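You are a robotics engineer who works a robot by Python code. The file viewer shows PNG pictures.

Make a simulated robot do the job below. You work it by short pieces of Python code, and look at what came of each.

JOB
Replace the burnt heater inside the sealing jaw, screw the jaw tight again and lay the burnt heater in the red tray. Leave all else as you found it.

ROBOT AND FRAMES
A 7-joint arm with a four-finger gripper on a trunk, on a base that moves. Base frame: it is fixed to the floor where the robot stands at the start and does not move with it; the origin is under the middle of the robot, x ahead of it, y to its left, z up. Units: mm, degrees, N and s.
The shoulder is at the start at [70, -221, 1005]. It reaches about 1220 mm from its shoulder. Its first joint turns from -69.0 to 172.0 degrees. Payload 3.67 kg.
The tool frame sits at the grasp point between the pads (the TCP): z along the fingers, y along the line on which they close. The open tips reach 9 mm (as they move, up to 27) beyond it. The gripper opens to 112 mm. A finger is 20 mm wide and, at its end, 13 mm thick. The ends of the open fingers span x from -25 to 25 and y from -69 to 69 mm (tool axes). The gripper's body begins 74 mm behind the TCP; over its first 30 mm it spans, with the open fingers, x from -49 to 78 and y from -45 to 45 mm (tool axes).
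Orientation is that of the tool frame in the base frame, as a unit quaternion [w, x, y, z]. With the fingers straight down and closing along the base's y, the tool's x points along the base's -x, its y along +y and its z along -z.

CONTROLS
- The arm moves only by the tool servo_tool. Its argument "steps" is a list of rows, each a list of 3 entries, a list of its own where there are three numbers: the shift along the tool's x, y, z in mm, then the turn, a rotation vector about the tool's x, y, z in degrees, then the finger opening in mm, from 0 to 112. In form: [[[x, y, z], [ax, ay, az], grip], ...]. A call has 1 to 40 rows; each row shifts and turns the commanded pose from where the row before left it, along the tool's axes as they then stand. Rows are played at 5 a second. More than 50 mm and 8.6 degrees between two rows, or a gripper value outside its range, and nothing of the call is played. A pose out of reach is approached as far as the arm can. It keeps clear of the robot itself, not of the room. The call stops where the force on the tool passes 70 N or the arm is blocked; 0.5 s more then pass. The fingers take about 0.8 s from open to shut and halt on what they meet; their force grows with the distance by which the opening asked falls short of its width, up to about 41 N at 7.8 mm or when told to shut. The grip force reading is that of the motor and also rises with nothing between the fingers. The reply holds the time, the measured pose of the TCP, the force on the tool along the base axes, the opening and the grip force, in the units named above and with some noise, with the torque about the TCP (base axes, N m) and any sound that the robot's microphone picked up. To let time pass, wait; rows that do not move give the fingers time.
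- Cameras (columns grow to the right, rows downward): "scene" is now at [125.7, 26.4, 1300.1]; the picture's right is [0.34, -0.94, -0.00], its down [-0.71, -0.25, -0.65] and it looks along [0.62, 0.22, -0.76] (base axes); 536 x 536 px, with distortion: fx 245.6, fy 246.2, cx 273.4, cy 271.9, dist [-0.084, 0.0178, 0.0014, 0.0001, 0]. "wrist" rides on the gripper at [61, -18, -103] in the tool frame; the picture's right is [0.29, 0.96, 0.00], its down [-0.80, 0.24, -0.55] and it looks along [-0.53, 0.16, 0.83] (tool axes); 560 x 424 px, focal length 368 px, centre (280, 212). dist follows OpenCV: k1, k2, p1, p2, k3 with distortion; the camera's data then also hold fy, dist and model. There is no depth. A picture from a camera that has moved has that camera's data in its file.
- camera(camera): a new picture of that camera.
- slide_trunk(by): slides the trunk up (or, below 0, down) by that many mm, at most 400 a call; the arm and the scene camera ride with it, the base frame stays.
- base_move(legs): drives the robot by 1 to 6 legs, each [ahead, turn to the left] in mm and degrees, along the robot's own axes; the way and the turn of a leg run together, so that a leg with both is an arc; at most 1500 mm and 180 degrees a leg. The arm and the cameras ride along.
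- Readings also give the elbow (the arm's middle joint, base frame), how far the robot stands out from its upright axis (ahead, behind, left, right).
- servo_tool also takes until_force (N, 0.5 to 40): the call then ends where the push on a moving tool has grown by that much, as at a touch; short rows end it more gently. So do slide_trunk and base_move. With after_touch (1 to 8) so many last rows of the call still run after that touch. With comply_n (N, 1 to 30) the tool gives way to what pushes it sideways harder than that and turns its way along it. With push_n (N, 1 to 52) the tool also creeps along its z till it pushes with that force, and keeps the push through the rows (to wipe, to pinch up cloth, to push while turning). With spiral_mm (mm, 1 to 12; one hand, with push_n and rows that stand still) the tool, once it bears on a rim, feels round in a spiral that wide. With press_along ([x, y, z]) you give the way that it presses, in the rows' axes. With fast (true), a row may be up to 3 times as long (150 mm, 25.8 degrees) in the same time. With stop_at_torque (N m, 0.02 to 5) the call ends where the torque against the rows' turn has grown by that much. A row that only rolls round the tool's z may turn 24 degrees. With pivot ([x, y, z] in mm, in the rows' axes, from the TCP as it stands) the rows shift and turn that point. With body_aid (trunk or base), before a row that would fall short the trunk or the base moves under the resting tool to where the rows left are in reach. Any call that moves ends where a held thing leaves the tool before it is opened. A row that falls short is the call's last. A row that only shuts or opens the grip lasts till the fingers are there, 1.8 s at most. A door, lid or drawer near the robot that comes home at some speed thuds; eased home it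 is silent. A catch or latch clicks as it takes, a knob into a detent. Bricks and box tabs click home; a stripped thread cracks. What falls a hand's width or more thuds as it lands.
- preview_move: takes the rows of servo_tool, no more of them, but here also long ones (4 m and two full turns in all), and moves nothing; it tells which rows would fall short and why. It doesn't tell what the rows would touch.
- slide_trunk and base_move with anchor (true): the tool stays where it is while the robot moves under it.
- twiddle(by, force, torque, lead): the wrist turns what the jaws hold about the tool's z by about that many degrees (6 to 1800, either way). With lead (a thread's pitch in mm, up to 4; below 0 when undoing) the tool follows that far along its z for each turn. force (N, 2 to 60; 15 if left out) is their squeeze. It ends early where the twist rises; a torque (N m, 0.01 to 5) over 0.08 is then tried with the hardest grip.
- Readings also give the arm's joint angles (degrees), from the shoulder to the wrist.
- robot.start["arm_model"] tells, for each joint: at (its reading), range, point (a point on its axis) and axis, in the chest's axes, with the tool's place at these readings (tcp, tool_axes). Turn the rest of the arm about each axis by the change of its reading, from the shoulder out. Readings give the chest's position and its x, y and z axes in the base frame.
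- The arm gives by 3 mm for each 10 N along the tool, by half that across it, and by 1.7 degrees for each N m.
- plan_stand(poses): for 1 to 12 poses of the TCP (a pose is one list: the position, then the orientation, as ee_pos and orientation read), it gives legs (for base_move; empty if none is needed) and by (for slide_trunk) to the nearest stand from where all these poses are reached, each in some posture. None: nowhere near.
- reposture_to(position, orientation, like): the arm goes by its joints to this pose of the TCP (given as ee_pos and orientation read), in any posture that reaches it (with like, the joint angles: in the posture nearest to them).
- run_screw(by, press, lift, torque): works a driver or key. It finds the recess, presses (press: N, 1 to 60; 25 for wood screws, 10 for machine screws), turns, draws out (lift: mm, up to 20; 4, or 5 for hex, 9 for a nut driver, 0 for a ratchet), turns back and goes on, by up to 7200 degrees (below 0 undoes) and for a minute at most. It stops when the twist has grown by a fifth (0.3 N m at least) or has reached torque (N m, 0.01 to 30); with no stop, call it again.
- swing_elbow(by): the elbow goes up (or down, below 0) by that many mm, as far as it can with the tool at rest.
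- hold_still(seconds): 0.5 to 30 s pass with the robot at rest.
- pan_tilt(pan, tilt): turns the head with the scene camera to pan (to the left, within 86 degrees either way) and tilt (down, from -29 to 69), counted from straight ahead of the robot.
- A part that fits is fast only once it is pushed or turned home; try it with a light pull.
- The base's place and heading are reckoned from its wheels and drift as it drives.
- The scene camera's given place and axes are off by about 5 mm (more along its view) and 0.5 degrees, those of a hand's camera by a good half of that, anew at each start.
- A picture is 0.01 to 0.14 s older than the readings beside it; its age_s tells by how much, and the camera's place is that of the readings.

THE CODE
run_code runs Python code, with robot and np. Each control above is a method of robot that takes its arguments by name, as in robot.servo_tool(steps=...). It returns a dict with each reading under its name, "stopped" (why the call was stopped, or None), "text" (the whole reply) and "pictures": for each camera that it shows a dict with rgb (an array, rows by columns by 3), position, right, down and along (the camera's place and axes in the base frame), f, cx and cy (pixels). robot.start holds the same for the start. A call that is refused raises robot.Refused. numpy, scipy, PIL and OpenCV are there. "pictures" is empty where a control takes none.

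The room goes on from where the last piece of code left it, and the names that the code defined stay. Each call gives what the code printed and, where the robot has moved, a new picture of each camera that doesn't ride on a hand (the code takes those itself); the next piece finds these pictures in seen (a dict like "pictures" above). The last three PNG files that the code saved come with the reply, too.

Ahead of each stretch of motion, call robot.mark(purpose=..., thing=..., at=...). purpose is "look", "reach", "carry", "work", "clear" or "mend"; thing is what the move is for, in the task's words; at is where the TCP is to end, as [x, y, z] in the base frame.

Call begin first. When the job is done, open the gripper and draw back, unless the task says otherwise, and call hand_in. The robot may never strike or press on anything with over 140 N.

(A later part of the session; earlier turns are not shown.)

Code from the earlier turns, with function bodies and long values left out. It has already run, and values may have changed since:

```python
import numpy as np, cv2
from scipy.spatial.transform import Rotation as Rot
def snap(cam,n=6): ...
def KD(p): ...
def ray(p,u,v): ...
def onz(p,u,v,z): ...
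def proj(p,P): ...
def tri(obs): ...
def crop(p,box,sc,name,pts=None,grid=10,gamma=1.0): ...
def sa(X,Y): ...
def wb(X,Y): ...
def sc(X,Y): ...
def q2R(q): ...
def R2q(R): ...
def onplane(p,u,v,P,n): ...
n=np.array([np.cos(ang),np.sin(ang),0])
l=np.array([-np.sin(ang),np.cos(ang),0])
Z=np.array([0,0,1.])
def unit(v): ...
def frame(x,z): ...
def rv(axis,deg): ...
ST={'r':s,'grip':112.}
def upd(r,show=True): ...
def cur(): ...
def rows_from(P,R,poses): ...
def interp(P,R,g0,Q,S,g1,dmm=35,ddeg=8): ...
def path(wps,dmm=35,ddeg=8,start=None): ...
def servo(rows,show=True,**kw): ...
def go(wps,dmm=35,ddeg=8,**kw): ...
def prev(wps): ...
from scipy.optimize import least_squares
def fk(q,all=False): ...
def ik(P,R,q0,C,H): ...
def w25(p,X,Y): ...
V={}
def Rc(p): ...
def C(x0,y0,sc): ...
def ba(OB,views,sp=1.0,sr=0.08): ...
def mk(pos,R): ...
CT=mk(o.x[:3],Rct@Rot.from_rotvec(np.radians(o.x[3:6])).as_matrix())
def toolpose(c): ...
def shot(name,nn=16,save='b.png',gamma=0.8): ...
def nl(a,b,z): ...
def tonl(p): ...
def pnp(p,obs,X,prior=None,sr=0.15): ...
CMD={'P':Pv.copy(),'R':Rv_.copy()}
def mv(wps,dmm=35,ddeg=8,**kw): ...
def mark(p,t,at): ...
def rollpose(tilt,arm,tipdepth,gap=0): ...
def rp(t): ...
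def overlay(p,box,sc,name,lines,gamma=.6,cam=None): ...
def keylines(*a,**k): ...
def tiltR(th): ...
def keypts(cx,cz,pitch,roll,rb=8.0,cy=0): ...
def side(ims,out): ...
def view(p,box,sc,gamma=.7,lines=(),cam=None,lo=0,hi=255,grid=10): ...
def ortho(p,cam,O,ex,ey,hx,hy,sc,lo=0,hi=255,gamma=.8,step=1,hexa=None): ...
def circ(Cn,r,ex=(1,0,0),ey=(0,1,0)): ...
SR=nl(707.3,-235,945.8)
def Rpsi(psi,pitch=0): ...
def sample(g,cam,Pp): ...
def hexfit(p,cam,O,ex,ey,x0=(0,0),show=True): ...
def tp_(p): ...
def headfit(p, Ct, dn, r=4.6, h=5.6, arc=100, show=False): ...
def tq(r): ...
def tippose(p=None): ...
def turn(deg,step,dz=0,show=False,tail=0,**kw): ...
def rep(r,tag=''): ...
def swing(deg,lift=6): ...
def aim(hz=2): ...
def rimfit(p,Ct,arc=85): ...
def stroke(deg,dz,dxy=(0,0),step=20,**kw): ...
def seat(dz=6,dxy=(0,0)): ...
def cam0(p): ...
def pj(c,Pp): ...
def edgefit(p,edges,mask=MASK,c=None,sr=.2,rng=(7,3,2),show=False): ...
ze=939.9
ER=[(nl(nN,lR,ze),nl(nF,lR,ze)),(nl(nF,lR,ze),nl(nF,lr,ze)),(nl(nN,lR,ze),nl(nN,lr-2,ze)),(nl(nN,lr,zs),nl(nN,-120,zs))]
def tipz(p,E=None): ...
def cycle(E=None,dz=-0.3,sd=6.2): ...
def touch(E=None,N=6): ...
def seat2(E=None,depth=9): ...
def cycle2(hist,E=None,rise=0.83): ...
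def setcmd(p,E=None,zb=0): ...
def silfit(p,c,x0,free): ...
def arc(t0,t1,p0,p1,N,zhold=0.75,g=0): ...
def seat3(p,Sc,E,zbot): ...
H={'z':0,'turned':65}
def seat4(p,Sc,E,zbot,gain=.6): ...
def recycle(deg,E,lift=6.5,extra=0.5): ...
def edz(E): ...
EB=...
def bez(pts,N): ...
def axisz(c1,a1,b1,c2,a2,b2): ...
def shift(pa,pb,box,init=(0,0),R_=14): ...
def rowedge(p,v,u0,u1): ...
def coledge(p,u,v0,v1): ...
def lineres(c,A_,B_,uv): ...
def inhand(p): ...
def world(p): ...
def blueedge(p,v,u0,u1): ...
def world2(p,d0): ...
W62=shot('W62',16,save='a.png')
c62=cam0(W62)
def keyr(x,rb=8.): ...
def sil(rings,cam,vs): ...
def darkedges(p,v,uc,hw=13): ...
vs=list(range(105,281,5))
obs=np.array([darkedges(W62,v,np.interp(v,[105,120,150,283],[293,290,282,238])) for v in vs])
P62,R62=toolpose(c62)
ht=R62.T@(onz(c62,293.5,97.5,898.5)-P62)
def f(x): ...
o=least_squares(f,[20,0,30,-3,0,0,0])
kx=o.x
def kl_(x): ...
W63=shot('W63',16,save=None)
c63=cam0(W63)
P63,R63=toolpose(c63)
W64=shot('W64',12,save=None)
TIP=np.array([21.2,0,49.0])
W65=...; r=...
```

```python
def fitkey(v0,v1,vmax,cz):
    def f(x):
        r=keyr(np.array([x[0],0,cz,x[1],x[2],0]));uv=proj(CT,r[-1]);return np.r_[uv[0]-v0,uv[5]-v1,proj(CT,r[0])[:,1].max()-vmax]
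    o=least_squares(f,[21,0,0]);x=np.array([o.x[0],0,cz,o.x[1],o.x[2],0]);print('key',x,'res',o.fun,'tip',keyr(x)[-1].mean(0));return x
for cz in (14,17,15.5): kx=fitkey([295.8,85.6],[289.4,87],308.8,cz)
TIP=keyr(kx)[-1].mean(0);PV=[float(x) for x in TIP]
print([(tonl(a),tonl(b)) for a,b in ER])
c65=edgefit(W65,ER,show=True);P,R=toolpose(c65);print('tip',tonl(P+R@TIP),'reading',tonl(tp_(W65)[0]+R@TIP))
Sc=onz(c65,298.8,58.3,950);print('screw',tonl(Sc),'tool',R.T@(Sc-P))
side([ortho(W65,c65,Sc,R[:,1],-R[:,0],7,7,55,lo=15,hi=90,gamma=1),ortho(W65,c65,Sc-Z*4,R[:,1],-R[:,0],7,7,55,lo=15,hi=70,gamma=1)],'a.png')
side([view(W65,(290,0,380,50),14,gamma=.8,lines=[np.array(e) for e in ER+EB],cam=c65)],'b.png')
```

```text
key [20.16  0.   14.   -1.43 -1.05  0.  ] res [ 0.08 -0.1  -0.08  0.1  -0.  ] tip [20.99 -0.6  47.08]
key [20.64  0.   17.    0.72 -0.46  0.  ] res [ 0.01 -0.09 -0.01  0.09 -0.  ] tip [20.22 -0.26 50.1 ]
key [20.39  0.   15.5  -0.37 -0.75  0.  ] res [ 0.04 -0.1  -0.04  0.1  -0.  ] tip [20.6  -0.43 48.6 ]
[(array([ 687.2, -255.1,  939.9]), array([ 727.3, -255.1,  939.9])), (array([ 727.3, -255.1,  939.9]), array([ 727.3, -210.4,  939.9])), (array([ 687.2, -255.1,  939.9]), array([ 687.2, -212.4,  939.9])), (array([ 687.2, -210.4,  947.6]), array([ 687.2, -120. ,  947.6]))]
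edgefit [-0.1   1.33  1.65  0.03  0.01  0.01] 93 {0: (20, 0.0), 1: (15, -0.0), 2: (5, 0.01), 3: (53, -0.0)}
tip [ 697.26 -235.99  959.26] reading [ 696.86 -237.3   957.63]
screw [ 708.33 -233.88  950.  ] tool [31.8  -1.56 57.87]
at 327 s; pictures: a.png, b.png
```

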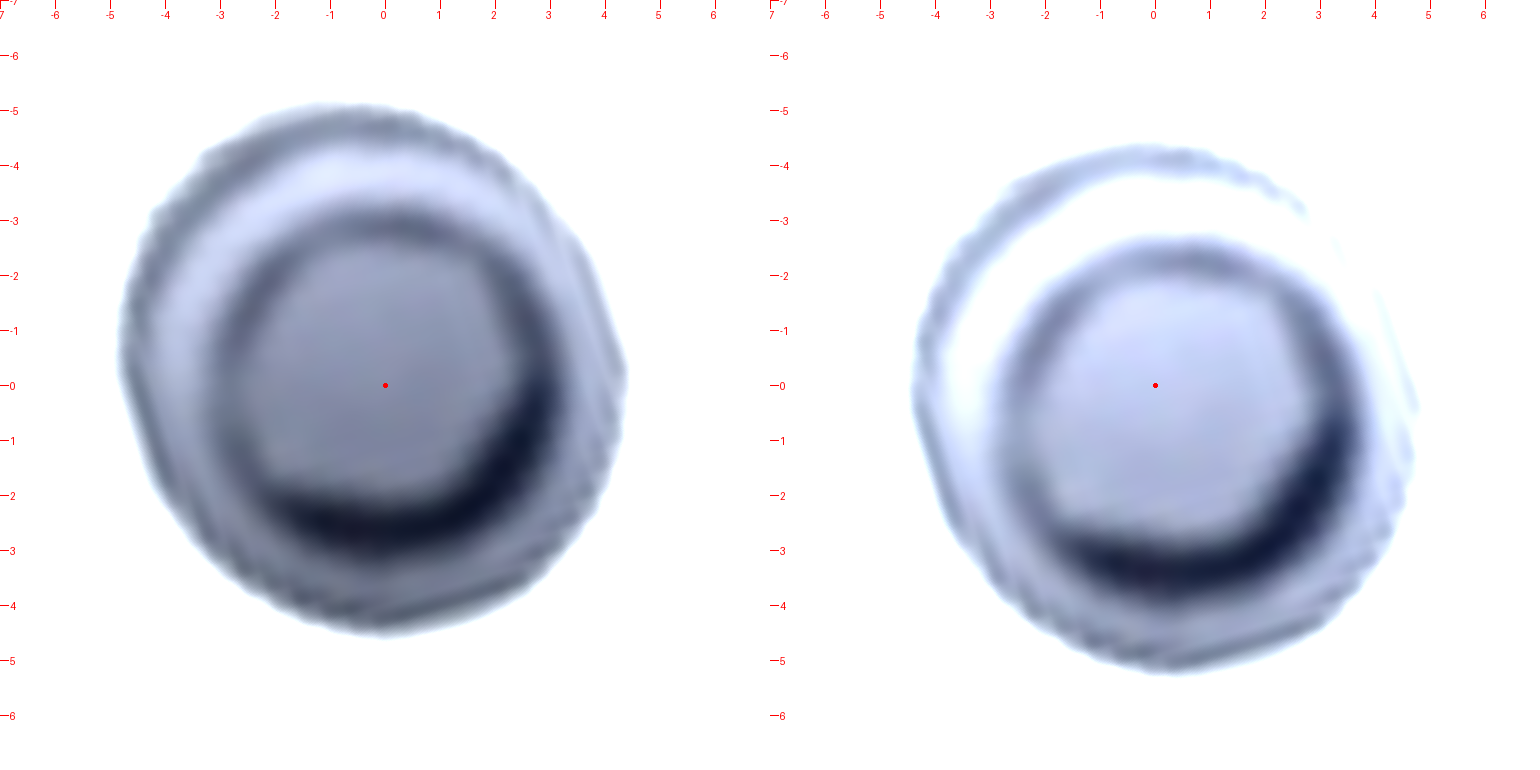

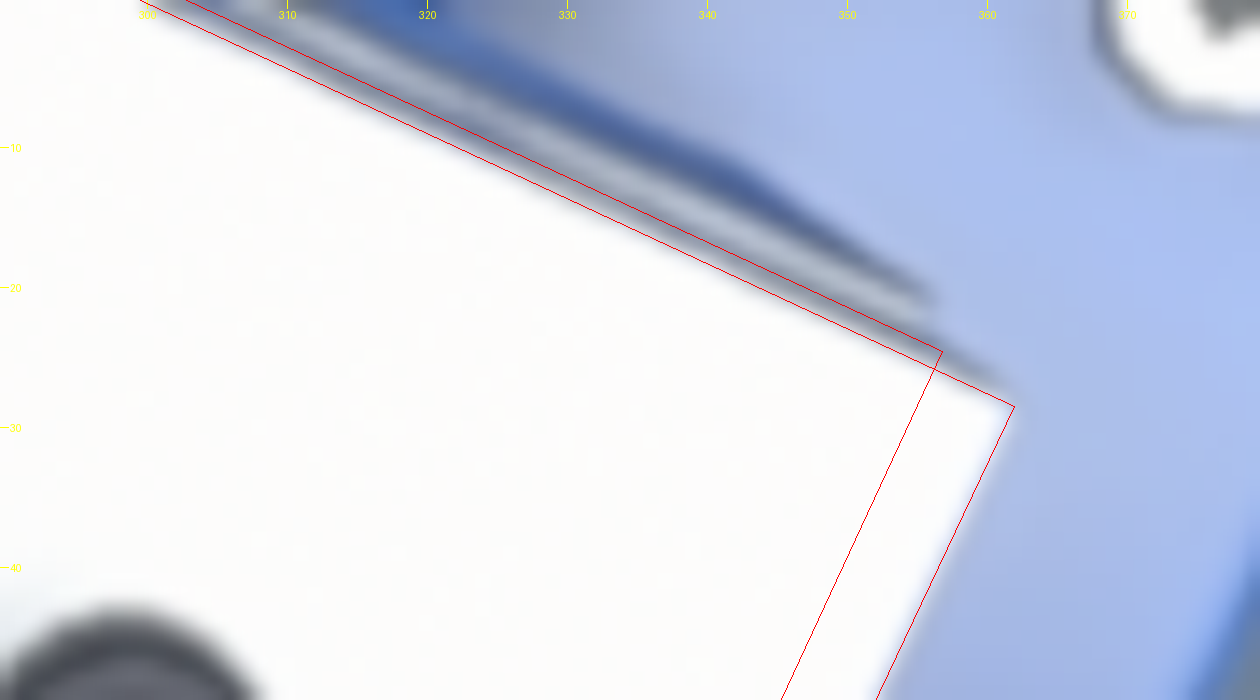

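```python
CMD['P'],CMD['R']=toolpose(c65)
t0=CMD['P']+CMD['R']@TIP;t1=Sc+Z*3.2
mark('work','right screw of the jaw',t1-Z*7-Rpsi(-119)@TIP)
w=[]
for u in (1/3,2/3,1): R=CMD['R']@rv([0,0,1],-24*u);w.append((t0+(t1-t0)*u-R@TIP,R,0))
r=mv(w,ddeg=8.5)
W66=shot('W66',16,save=None)
c66=edgefit(W66,ER,show=True);P,R=toolpose(c66);print('tip',tonl(P+R@TIP),'screw in tool',R.T@(Sc-P))
Ct=R.T@(Sc-P);d,pts,s=rimfit(W66,Ct);print(d,s,'=> offset',Ct[:2]+d-TIP[:2])
side([view(W66,(270,60,330,125),14,gamma=.5,lines=[pts]+kl_(kx)[-1:]),view(W66,(200,0,400,160),5,gamma=.7,lines=[np.array(e) for e in ER],cam=c66)],'a.png')
```

```text
{'t': 328.4, 'ee_pos': [731.2, 19.8, 996.3], 'orientation': [-0.002, 0.907, 0.421, -0.001], 'wrist_force': [0.6, -0.2, -0.2], 'moment': [-0.01, -0.06, 0.01], 'width': 5.3, 'grip_force': 38.8, 'joint angles': [132.0, 49.6, 60.7, 108.2, -63.9, -86.6, -157.6], 'stopped': None}
   >> ["joints allow a turn about the tool's z of: [360.0, -10.0]"]
W66 cam in tool [  60.59  -16.6  -104.13]
edgefit [-0.42  1.22  2.13  0.    0.02 -0.07] 68 {0: (5, 0.01), 1: (27, -0.01), 2: (9, 0.06), 3: (27, -0.03)}
tip [ 708.85 -233.11  952.93] screw in tool [19.78 -0.01 51.53]
[ 0.4  -0.15] 0.4032594264960477 => offset [-0.43  0.27]
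at 328 s; pictures: scene, a.png
```

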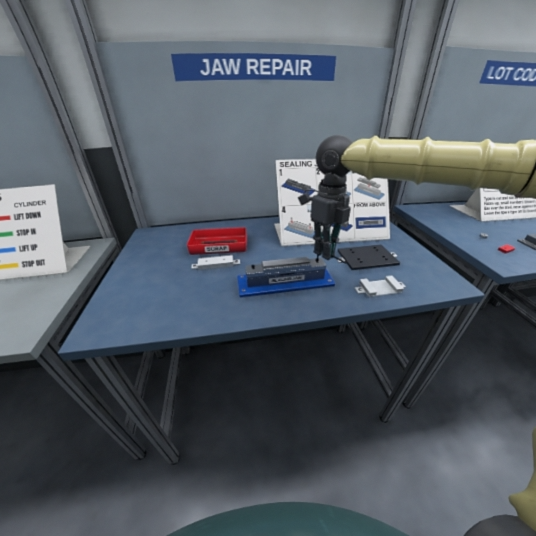

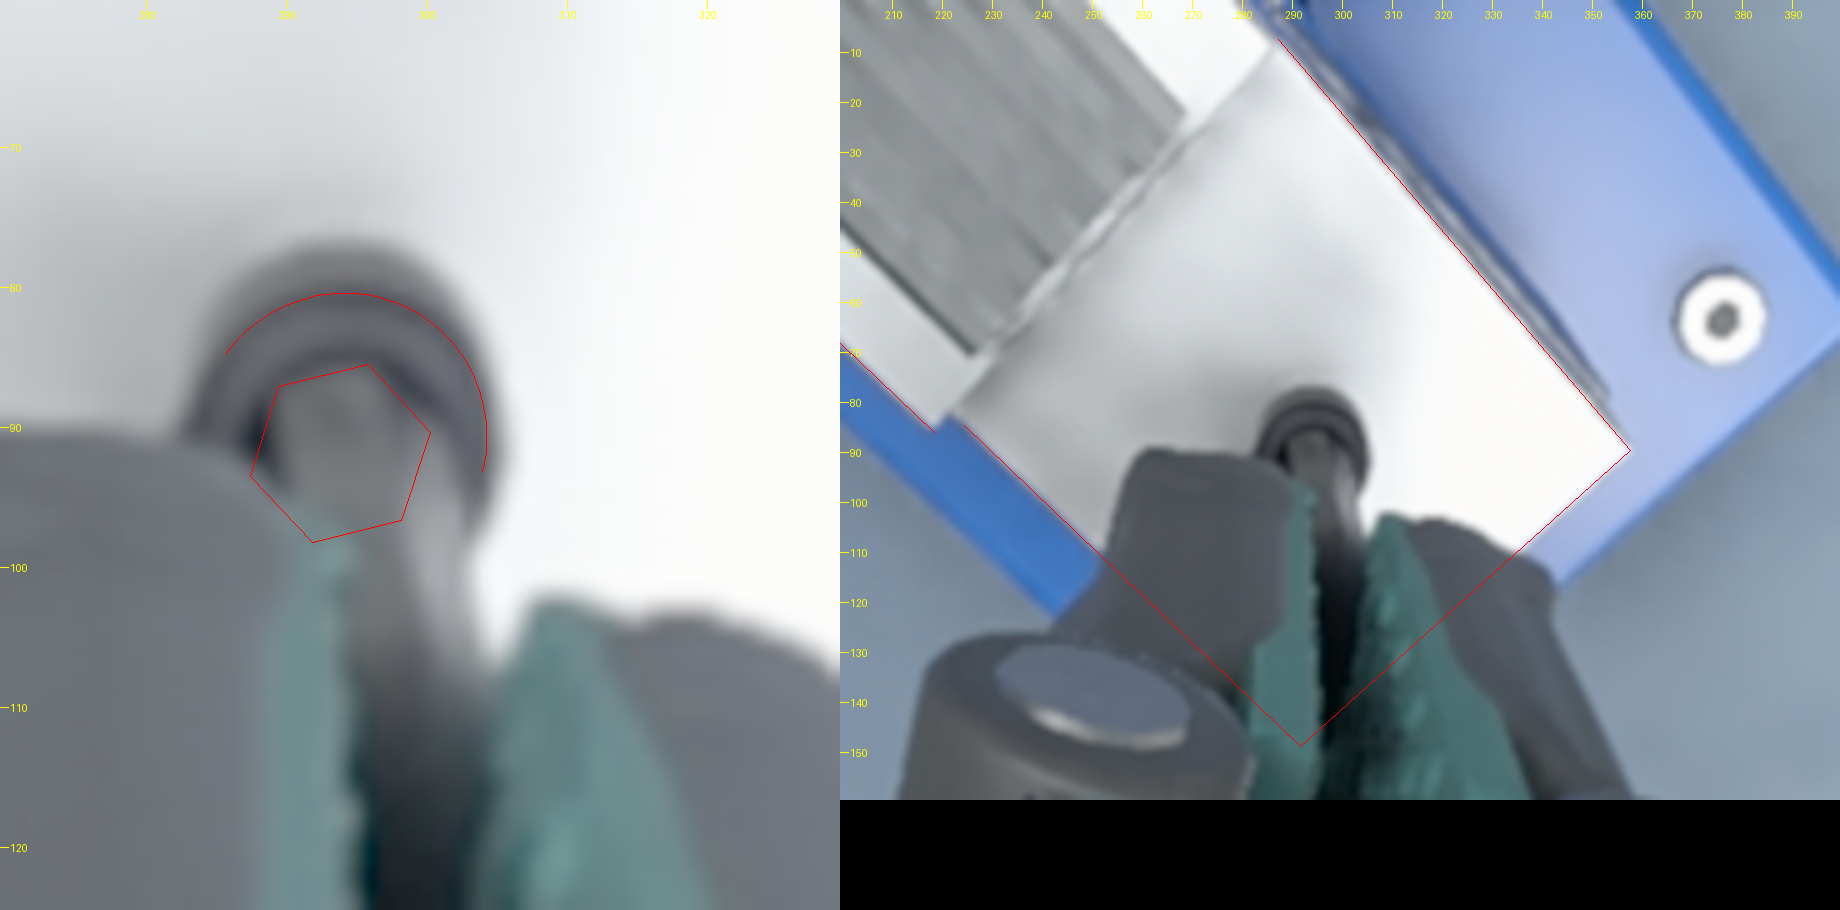

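```python
r=servo([[[-.55,.3,1.2],[0,0,0],0]]+[[[0,0,1.2],[0,0,0],0]]*8,show=False,until_force=5);rep(r,'seat')
t=edz(ER);p=V['last'];print('reading tip',tonl(tp_(p)[0]+tp_(p)[1]@TIP))
side([view(p,(270,60,330,125),14,gamma=.5),view(p,(200,0,400,160),5,gamma=.7)],'a.png')
```

```text
seat t 330.0 F [ 0.86 -0.85 -1.09] M [-0.03 -0.02 -0.06] tip [ 708.8  -234.41  948.72] eez 946.0 psi -118.8 w 5.3 j [ 132   50   60  109  -64  -86 -158] ["stopped in row 5: the force on the tool changed by as much as was asked; the commanded pose now lies on the row's line, as far along as the tool got"]
edgefit [-0.32  1.28  1.79  0.01  0.01 -0.04] 68 {0: (5, 0.03), 1: (27, -0.03), 2: (9, 0.07), 3: (27, -0.02)}
   tip by edges [ 708.91 -233.04  950.5 ]
reading tip [ 708.8  -234.41  948.72]
at 330 s; pictures: scene, a.png
```

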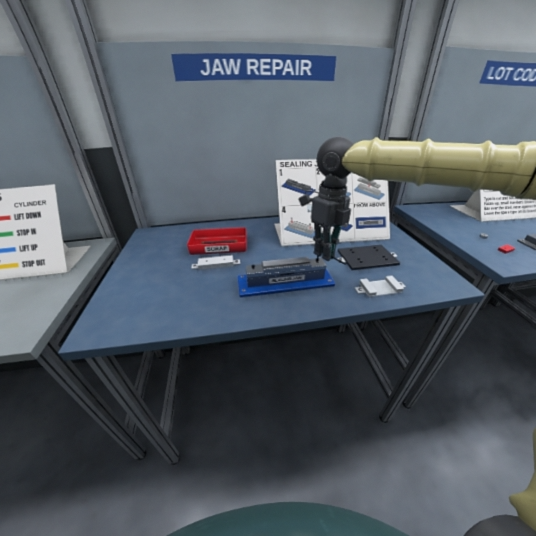

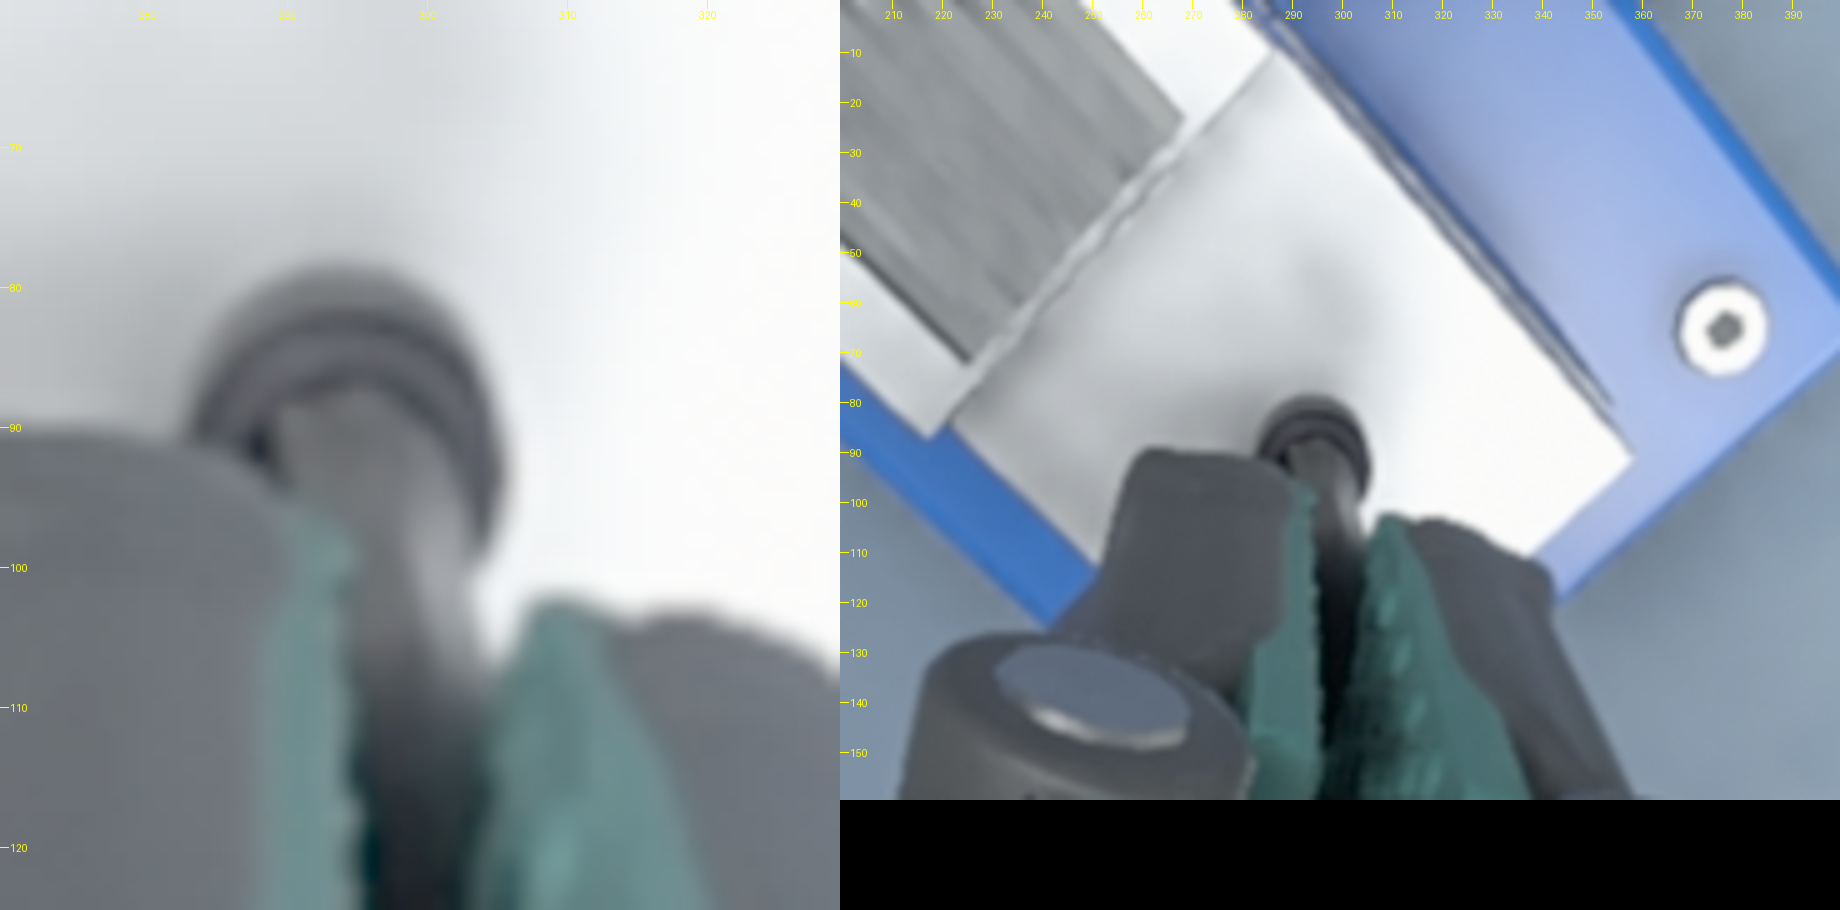

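```python
R=tp_(V['last'])[1];d=R.T@(-0.9*n-1.2*l)
r=servo([[[float(d[0]),float(d[1]),0.5],[0,0,0],0],[[0,0,1.0],[0,0,0],0]],show=False);rep(r,'centre');edz(ER)
H['z']=950
F,M=stroke(120,0.35,stop_at_torque=0.25);edz(ER);p=V['last']
side([view(p,(270,60,330,125),14,gamma=.5),view(p,(200,0,400,160),5,gamma=.7)],'a.png')
```

```text
centre t 330.4 F [ 6.41  0.1  -3.44] M [-0.02  0.02  0.01] tip [ 708.76 -234.34  948.76] eez 946.0 psi -118.9 w 5.3 j [ 132   50   60  109  -64  -86 -158] []
edgefit [-0.38  1.19  1.76  0.01  0.01 -0.04] 68 {0: (5, 0.02), 1: (27, -0.05), 2: (9, 0.07), 3: (27, -0.02)}
   tip by edges [ 708.78 -233.03  950.52]
stroke z=949.65 t 332.6 F [-4.76 -4.55 -3.32] M [ 0.01  0.02 -0.01] tip [ 707.02 -235.01  948.53] eez 946.3 psi 0.8 w 5.3 j [142  40  44 106 -54 -74 -43] []
edgefit [ 0.87  0.42  1.49  0.02 -0.01 -0.12] 63 {0: (24, -0.01), 1: (25, -0.1), 2: (14, 0.02)}
   tip by edges [ 708.12 -234.87  950.02]
at 333 s; pictures: scene, a.png
```

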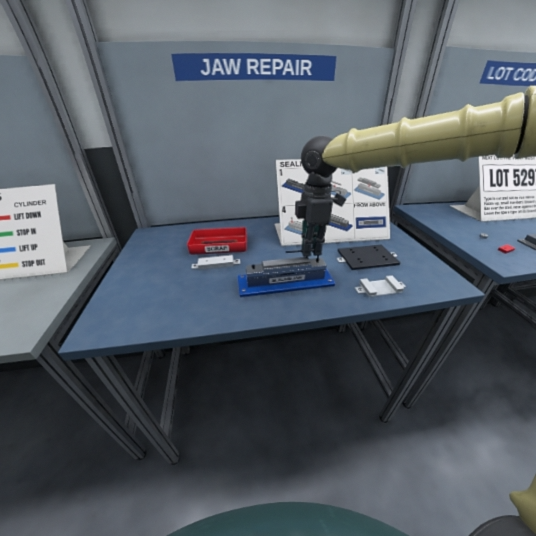

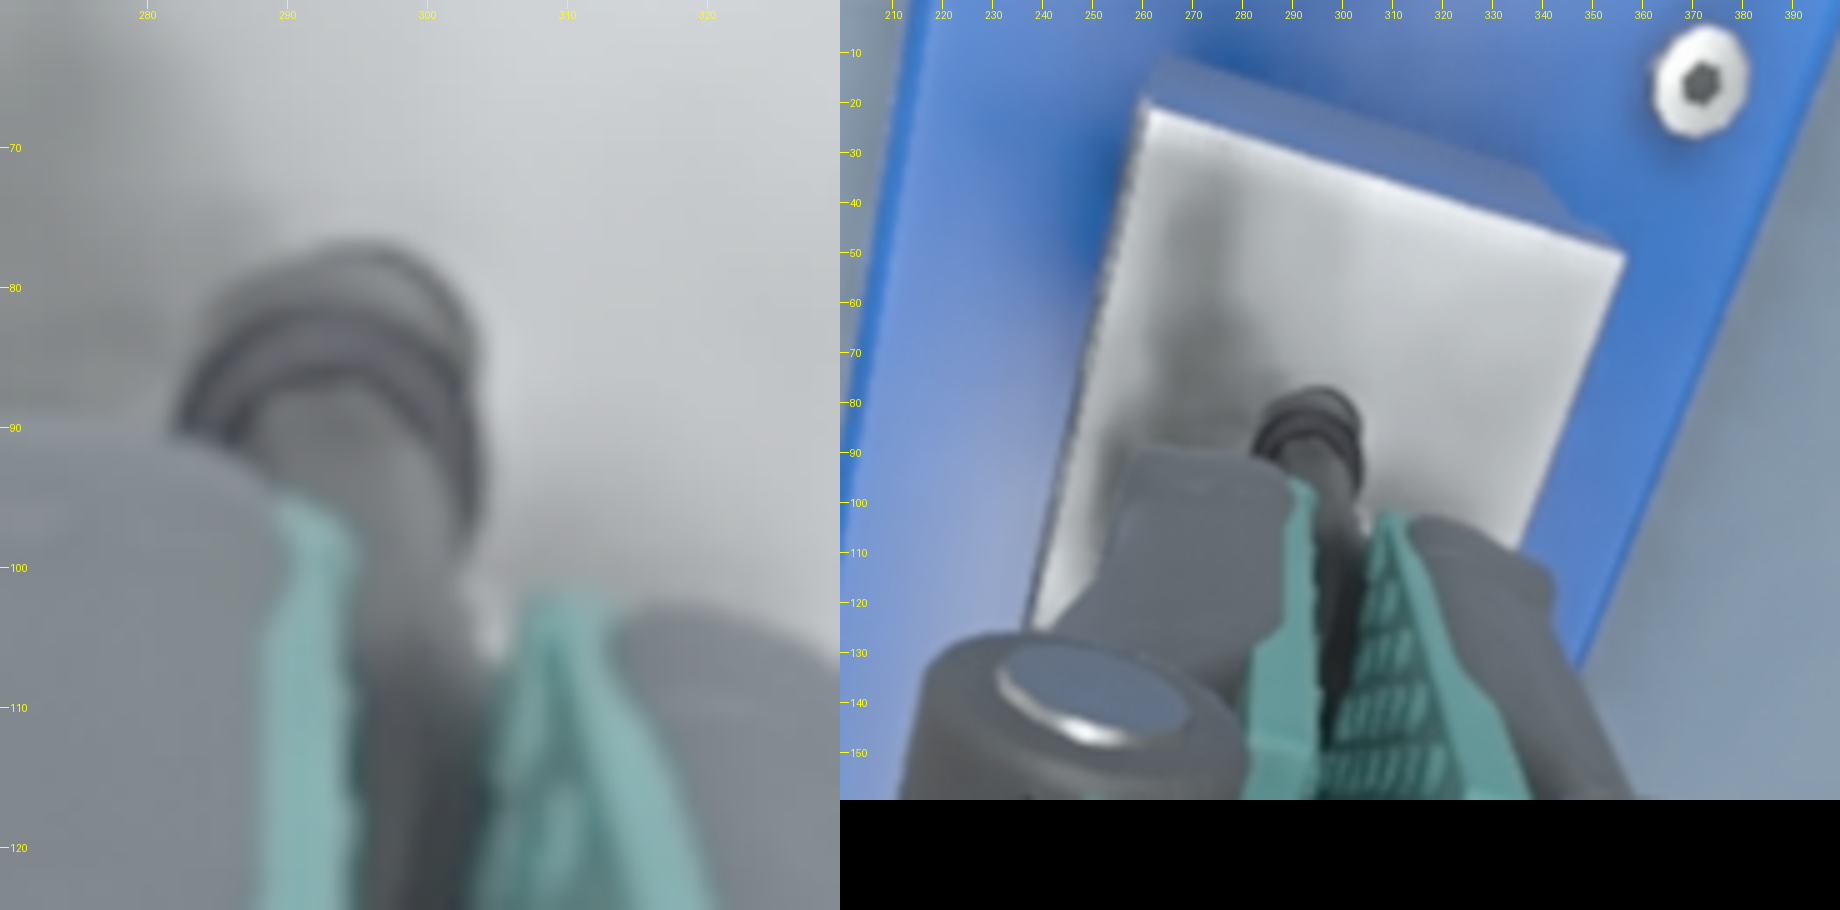

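```python
W67=V['last'];c67=edgefit(W67,ER)
F,M=stroke(186,0.5,dxy=(-1.1,-1.0),stop_at_torque=0.25);edz(ER);W68=p=snap('wrist',16);c68=edgefit(W68,ER,show=True)
O=SR*[1,1,0]
side([ortho(W67,c67,O+Z*ze,-l,-n,9,9,33,gamma=.6),ortho(W67,c67,O+Z*950.3,-l,-n,9,9,33,gamma=.6),ortho(W68,c68,O+Z*949.6,-l,-n,9,9,33,gamma=.6)],'a.png')
crop(W68,(0,0,560,424),2.5,'b.png',grid=20,gamma=.8)
```

```text
stroke z=949.15 t 335.0 F [ 2.12  0.78 -6.18] M [-0.    0.01 -0.02] tip [ 706.68 -234.26  947.88] eez 945.5 psi -173.1 w 5.3 j [159  12   6 106 -16 -54 108] []
edgefit [ 0.82  0.27  1.93  0.01 -0.04  0.06] 44 {1: (17, -0.03), 2: (25, -0.06), 3: (2, 0.36)}
   tip by edges [ 707.7  -234.28  949.82]
edgefit [ 0.82  0.27  1.93  0.01 -0.04  0.06] 44 {1: (17, -0.03), 2: (25, -0.06), 3: (2, 0.36)}
at 335 s; pictures: scene, a.png, b.png
```

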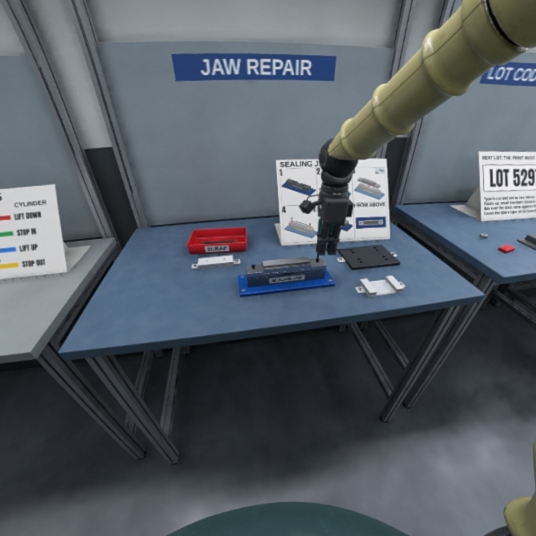

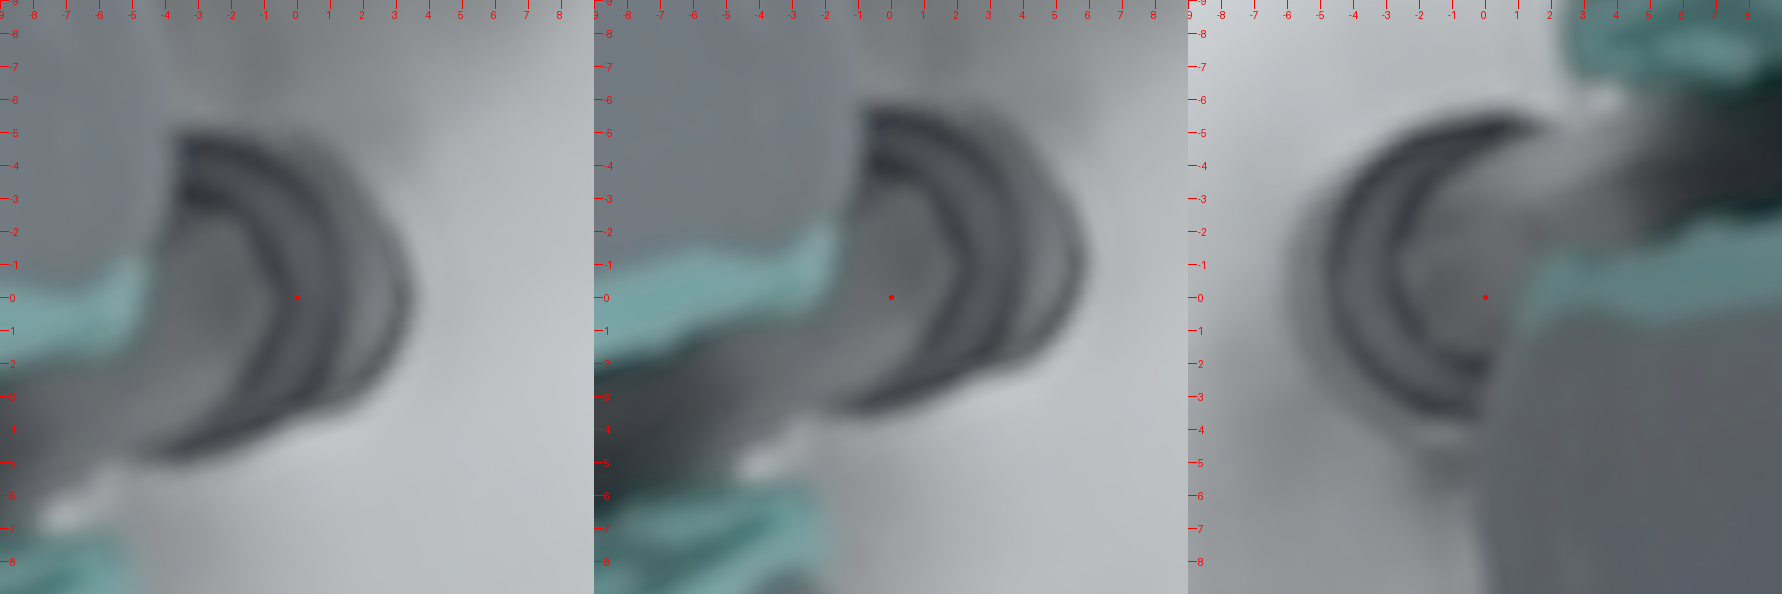

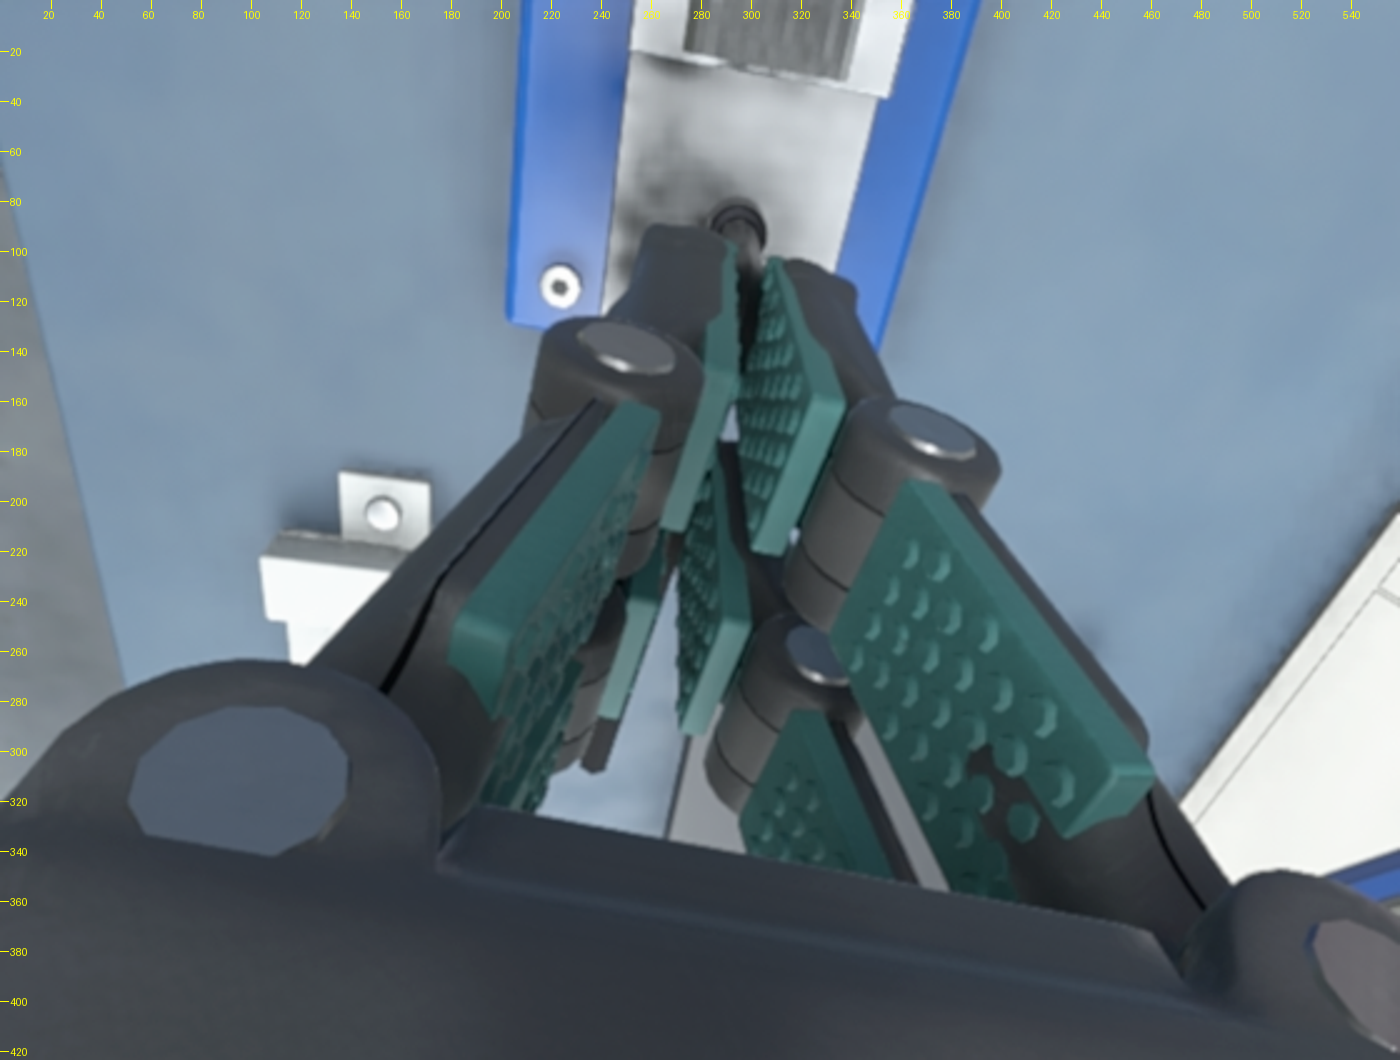

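```python
t,F=recycle(-303,ER,lift=8.5,extra=-0.6)
if t is not None and abs(F[2])<9 and t[2]<951.3:
    dxy=np.clip(F[:2]*0.12,-.6,.6)
    F,M=stroke(303,0.83,dxy=dxy,stop_at_torque=0.25);edz(ER)
```

```text
seat t 339.7 F [ 2.78  1.02 -5.37] M [-0.01  0.01 -0.01] tip [ 707.27 -234.67  947.09] eez 945.2 psi -115.9 w 5.3 j [ 132   50   61  109  -65  -86 -154] []
edgefit [ 0.79  1.99  2.6   0.01 -0.02 -0.05] 71 {0: (6, 0.01), 1: (27, -0.04), 2: (8, 0.04), 3: (30, -0.01)}
   tip by edges [ 708.74 -233.06  949.68]
stroke z=948.32 t 343.4 F [ 1.41 -0.23 -7.4 ] M [-0.03  0.05  0.02] tip [ 706.47 -234.34  946.54] eez 944.5 psi -173.1 w 5.3 j [159  14   7 106 -19 -55 110] []
edgefit [ 1.01  0.32  2.51  0.01 -0.04  0.04] 44 {1: (17, -0.04), 2: (25, -0.04), 3: (2, 0.4)}
   tip by edges [ 707.68 -234.41  949.07]
at 343 s; pictures: scene
```

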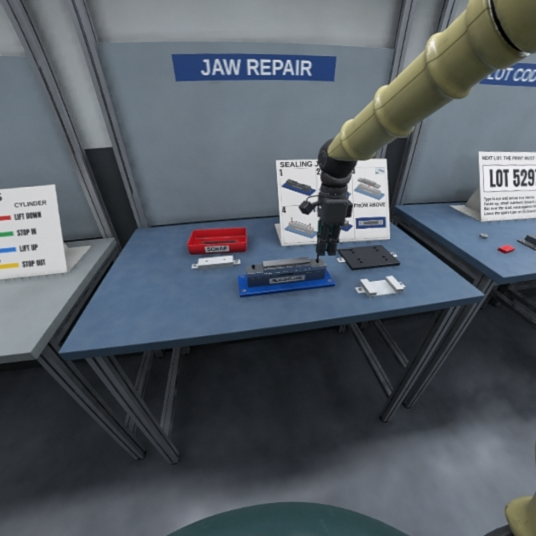

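```python
zl=949.07
for i in range(2):
    t,F=recycle(-303,ER,lift=8.5,extra=-0.6)
    if t is None or abs(F[2])>10 or t[2]>zl+1.3: print('not seated');break
    F,M=stroke(303,0.83,dxy=np.clip(F[:2]*0.12,-.6,.6),stop_at_torque=0.2);zl=edz(ER)[2]
    if ST['r']['stopped']: break
W69=snap('wrist',16);c69=edgefit(W69,ER,show=True)
side([ortho(W69,c69,O+Z*947,-l,-n,9,9,33,gamma=.6),view(W69,(200,0,400,160),4,gamma=.7,lines=[np.array(e) for e in ER],cam=c69)],'a.png')
```

```text
seat t 348.2 F [ 1.24 -1.53 -4.78] M [-0.07  0.03  0.01] tip [ 707.71 -234.57  946.8 ] eez 944.8 psi -116.1 w 5.3 j [ 131   50   62  109  -65  -86 -154] []
edgefit [ 0.39  1.68  2.08  0.01 -0.01 -0.03] 71 {0: (6, -0.01), 1: (27, -0.01), 2: (8, 0.02), 3: (30, -0.03)}
   tip by edges [ 708.69 -233.1   948.88]
stroke z=947.49 t 352.0 F [ 0.19  1.12 -5.59] M [-0.07  0.01  0.03] tip [ 707.81 -233.95  944.91] eez 944.4 psi -173.0 w 5.3 j [158  15   8 106 -20 -55 112] []
edgefit [-0.12 -0.04  3.03  0.   -0.01  0.13] 43 {1: (17, -0.01), 2: (24, 0.06), 3: (2, 0.36)}
   tip by edges [ 707.82 -233.91  947.95]
seat t 356.6 F [ 0.48 -0.3  -6.6 ] M [0.04 0.06 0.03] tip [ 708.1  -233.02  946.69] eez 943.8 psi -116.0 w 5.3 j [ 130   50   62  109  -65  -87 -154] []
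edgefit [ 0.51  0.1   1.34 -0.02 -0.01 -0.05] 70 {0: (5, -0.01), 1: (27, -0.02), 2: (8, 0.08), 3: (30, -0.03)}
   tip by edges [ 708.58 -233.15  948.04]
stroke z=946.66 t 360.3 F [ 0.4   0.11 -9.3 ] M [-0.07 -0.01  0.02] tip [ 706.25 -234.48  944.83] eez 942.1 psi -173.3 w 5.3 j [158  16  10 106 -23 -56 114] []
edgefit [ 1.29  0.36  2.4   0.02 -0.04  0.13] 44 {1: (17, -0.02), 2: (25, 0.06), 3: (2, 0.36)}
   tip by edges [ 707.79 -234.57  947.23]
edgefit [ 1.29  0.36  2.39  0.02 -0.04  0.13] 44 {1: (17, -0.02), 2: (25, 0.07), 3: (2, 0.36)}
at 360 s; pictures: scene, a.png
```

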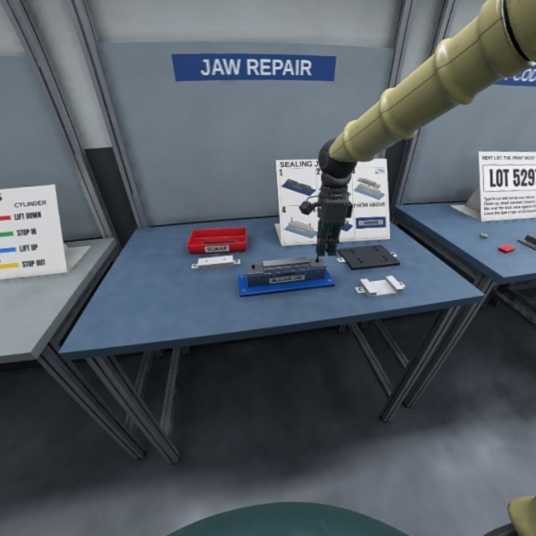

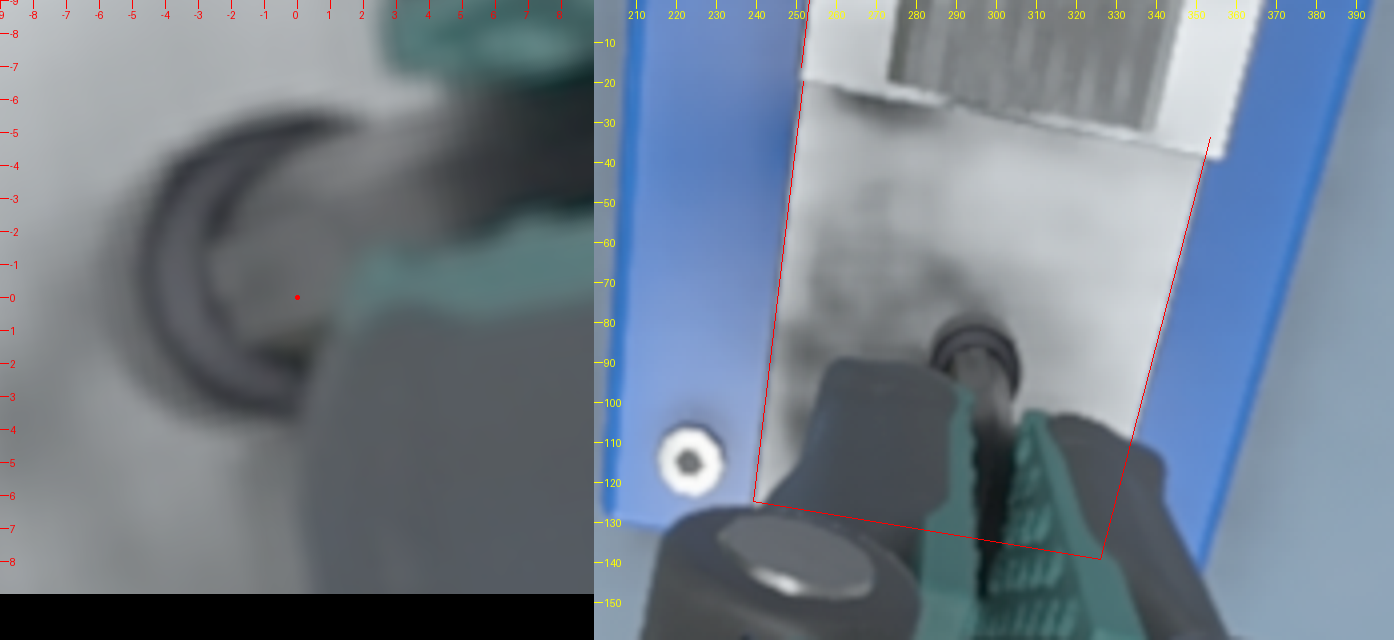

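```python
setcmd(W69);R=CMD['R'];P0=CMD['P'].copy()
Pn=P0-n*26.5-l*6-Z*6.0
mark('work','upper half of the sealing jaw',Pn+n*4)
w=[(P0+Z*5,R,0),(P0+Z*10,R,0),(P0+Z*10.5-n*8-l*2,R,0),(P0+Z*8-n*19-l*4.5,R,0),(P0+Z*4.5-n*26-l*6,R,0),(P0-Z*1-n*27-l*6,R,0),(Pn,R,0)]
r=mv(w,show=False);rep(r)
W70=snap('wrist',16);c70=edgefit(W70,ER,show=True);P,R=toolpose(c70);print('tip',tonl(P+R@TIP))
side([ortho(W70,c70,O+Z*947,-l,-n,9,9,33,gamma=.6),view(W70,(250,0,450,160),5,gamma=.7,lines=[np.array(e) for e in ER],cam=c70)],'a.png')
```

```text
t 362.0 F [ 0.75  0.29 -0.4 ] M [ 0.04 -0.02 -0.01] tip [ 680.22 -239.74  934.06] eez 931.7 psi -173.3 w 5.3 j [160  16   8 110 -23 -54 114] []
edgefit [ 0.25  0.46  1.97  0.04 -0.03 -0.04] 51 {0: (9, 0.01), 1: (27, -0.02), 2: (13, -0.03), 3: (2, 0.35)}
tip [ 680.7  -239.32  936.02]
at 362 s; pictures: scene, a.png
```

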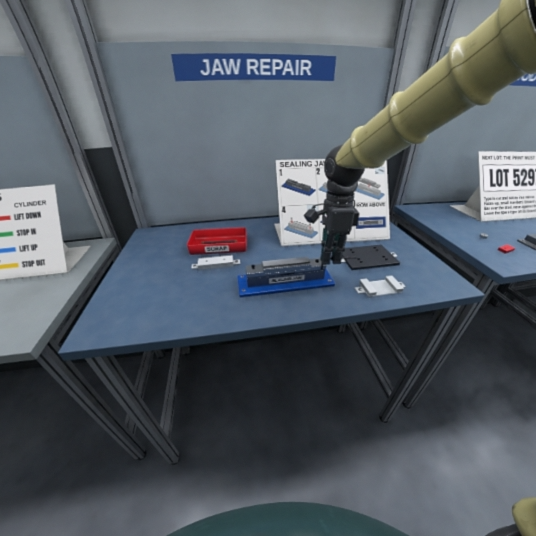

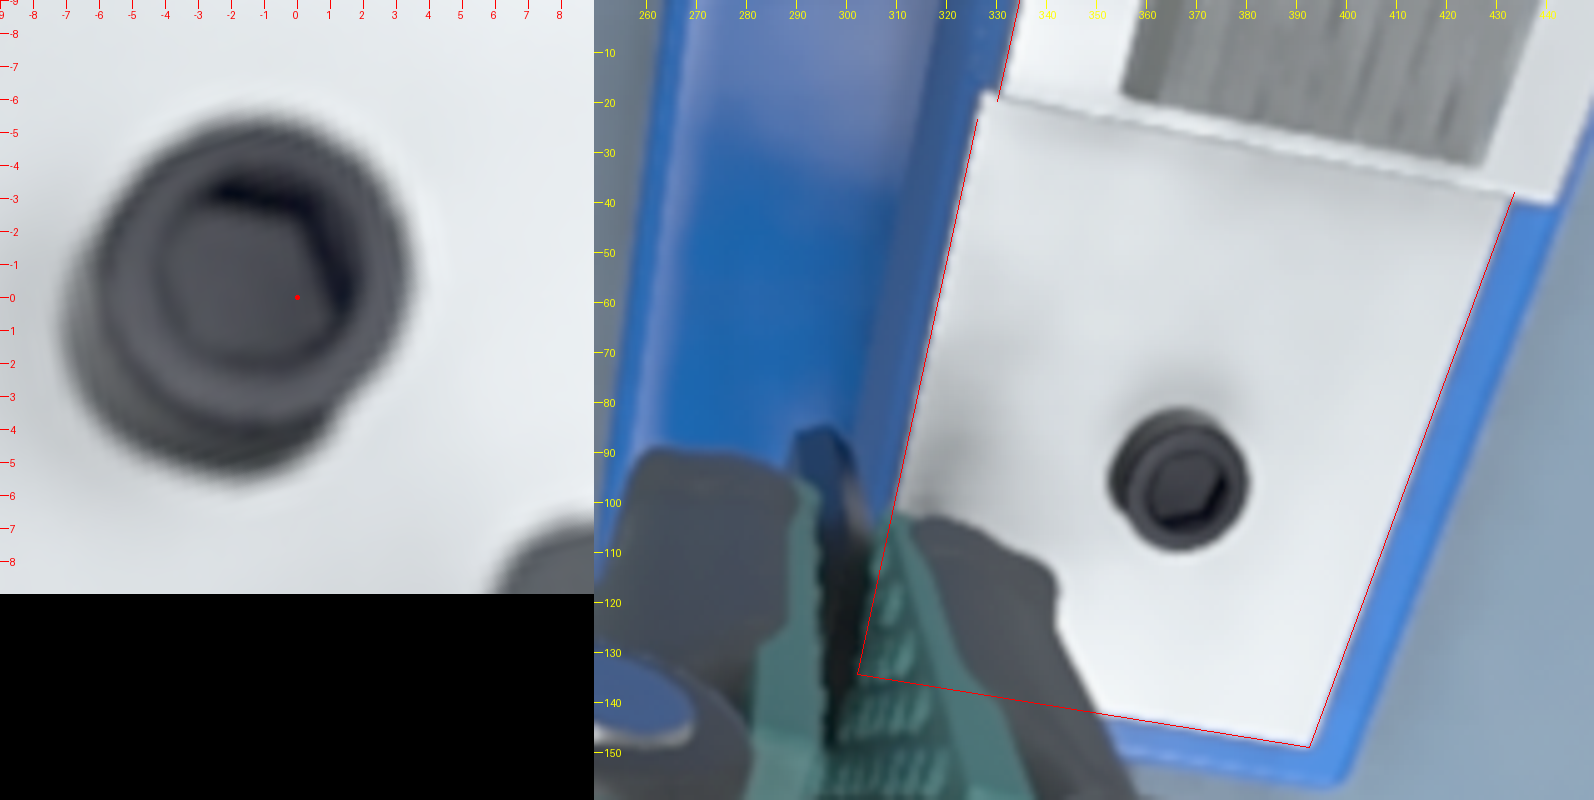

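```python
def headoff(p,E,S,z):
    c=edgefit(p,E);P,R=toolpose(c);C_,_,_=headfit(p,R.T@(S*[1,1,0]+Z*z-P),R.T@-Z,arc=180);return tonl(P+R@C_)-tonl(S),c
print(headoff(W70,ER,SR,947)[0])
R=CMD['R'];r=mv([(Pn+n*3+Z*.5,R,0),(Pn+n*4.1+l*.9+Z*.5,R,0),(Pn+n*5.2+l*1.8+Z*.5,R,0)],show=False);rep(r)
W71=snap('wrist',16);d,c71=headoff(W71,ER,SR,947);print(d);P,R=toolpose(c71);print('tip',tonl(P+R@TIP))
side([ortho(W71,c71,O+Z*947,-l,-n,9,9,33,gamma=.6),view(W71,(250,0,450,160),5,gamma=.7,lines=[np.array(e) for e in ER],cam=c71)],'a.png')
```

```text
headfit [1.27 0.53 4.63] 0.81
[0.69 1.2  1.2 ]
 t 362.9 F [ 0.15 -1.82  0.31] M [ 0.02 -0.08 -0.01] tip [ 683.45 -237.31  936.23] eez 934.6 psi -173.4 w 5.3 j [160  16   9 110 -23 -54 114] []
headfit [ 1.18 -0.17  4.59] 0.81
[-0.03  1.18  1.2 ]
tip [ 683.79 -237.05  936.6 ]
at 363 s; pictures: scene, a.png
```

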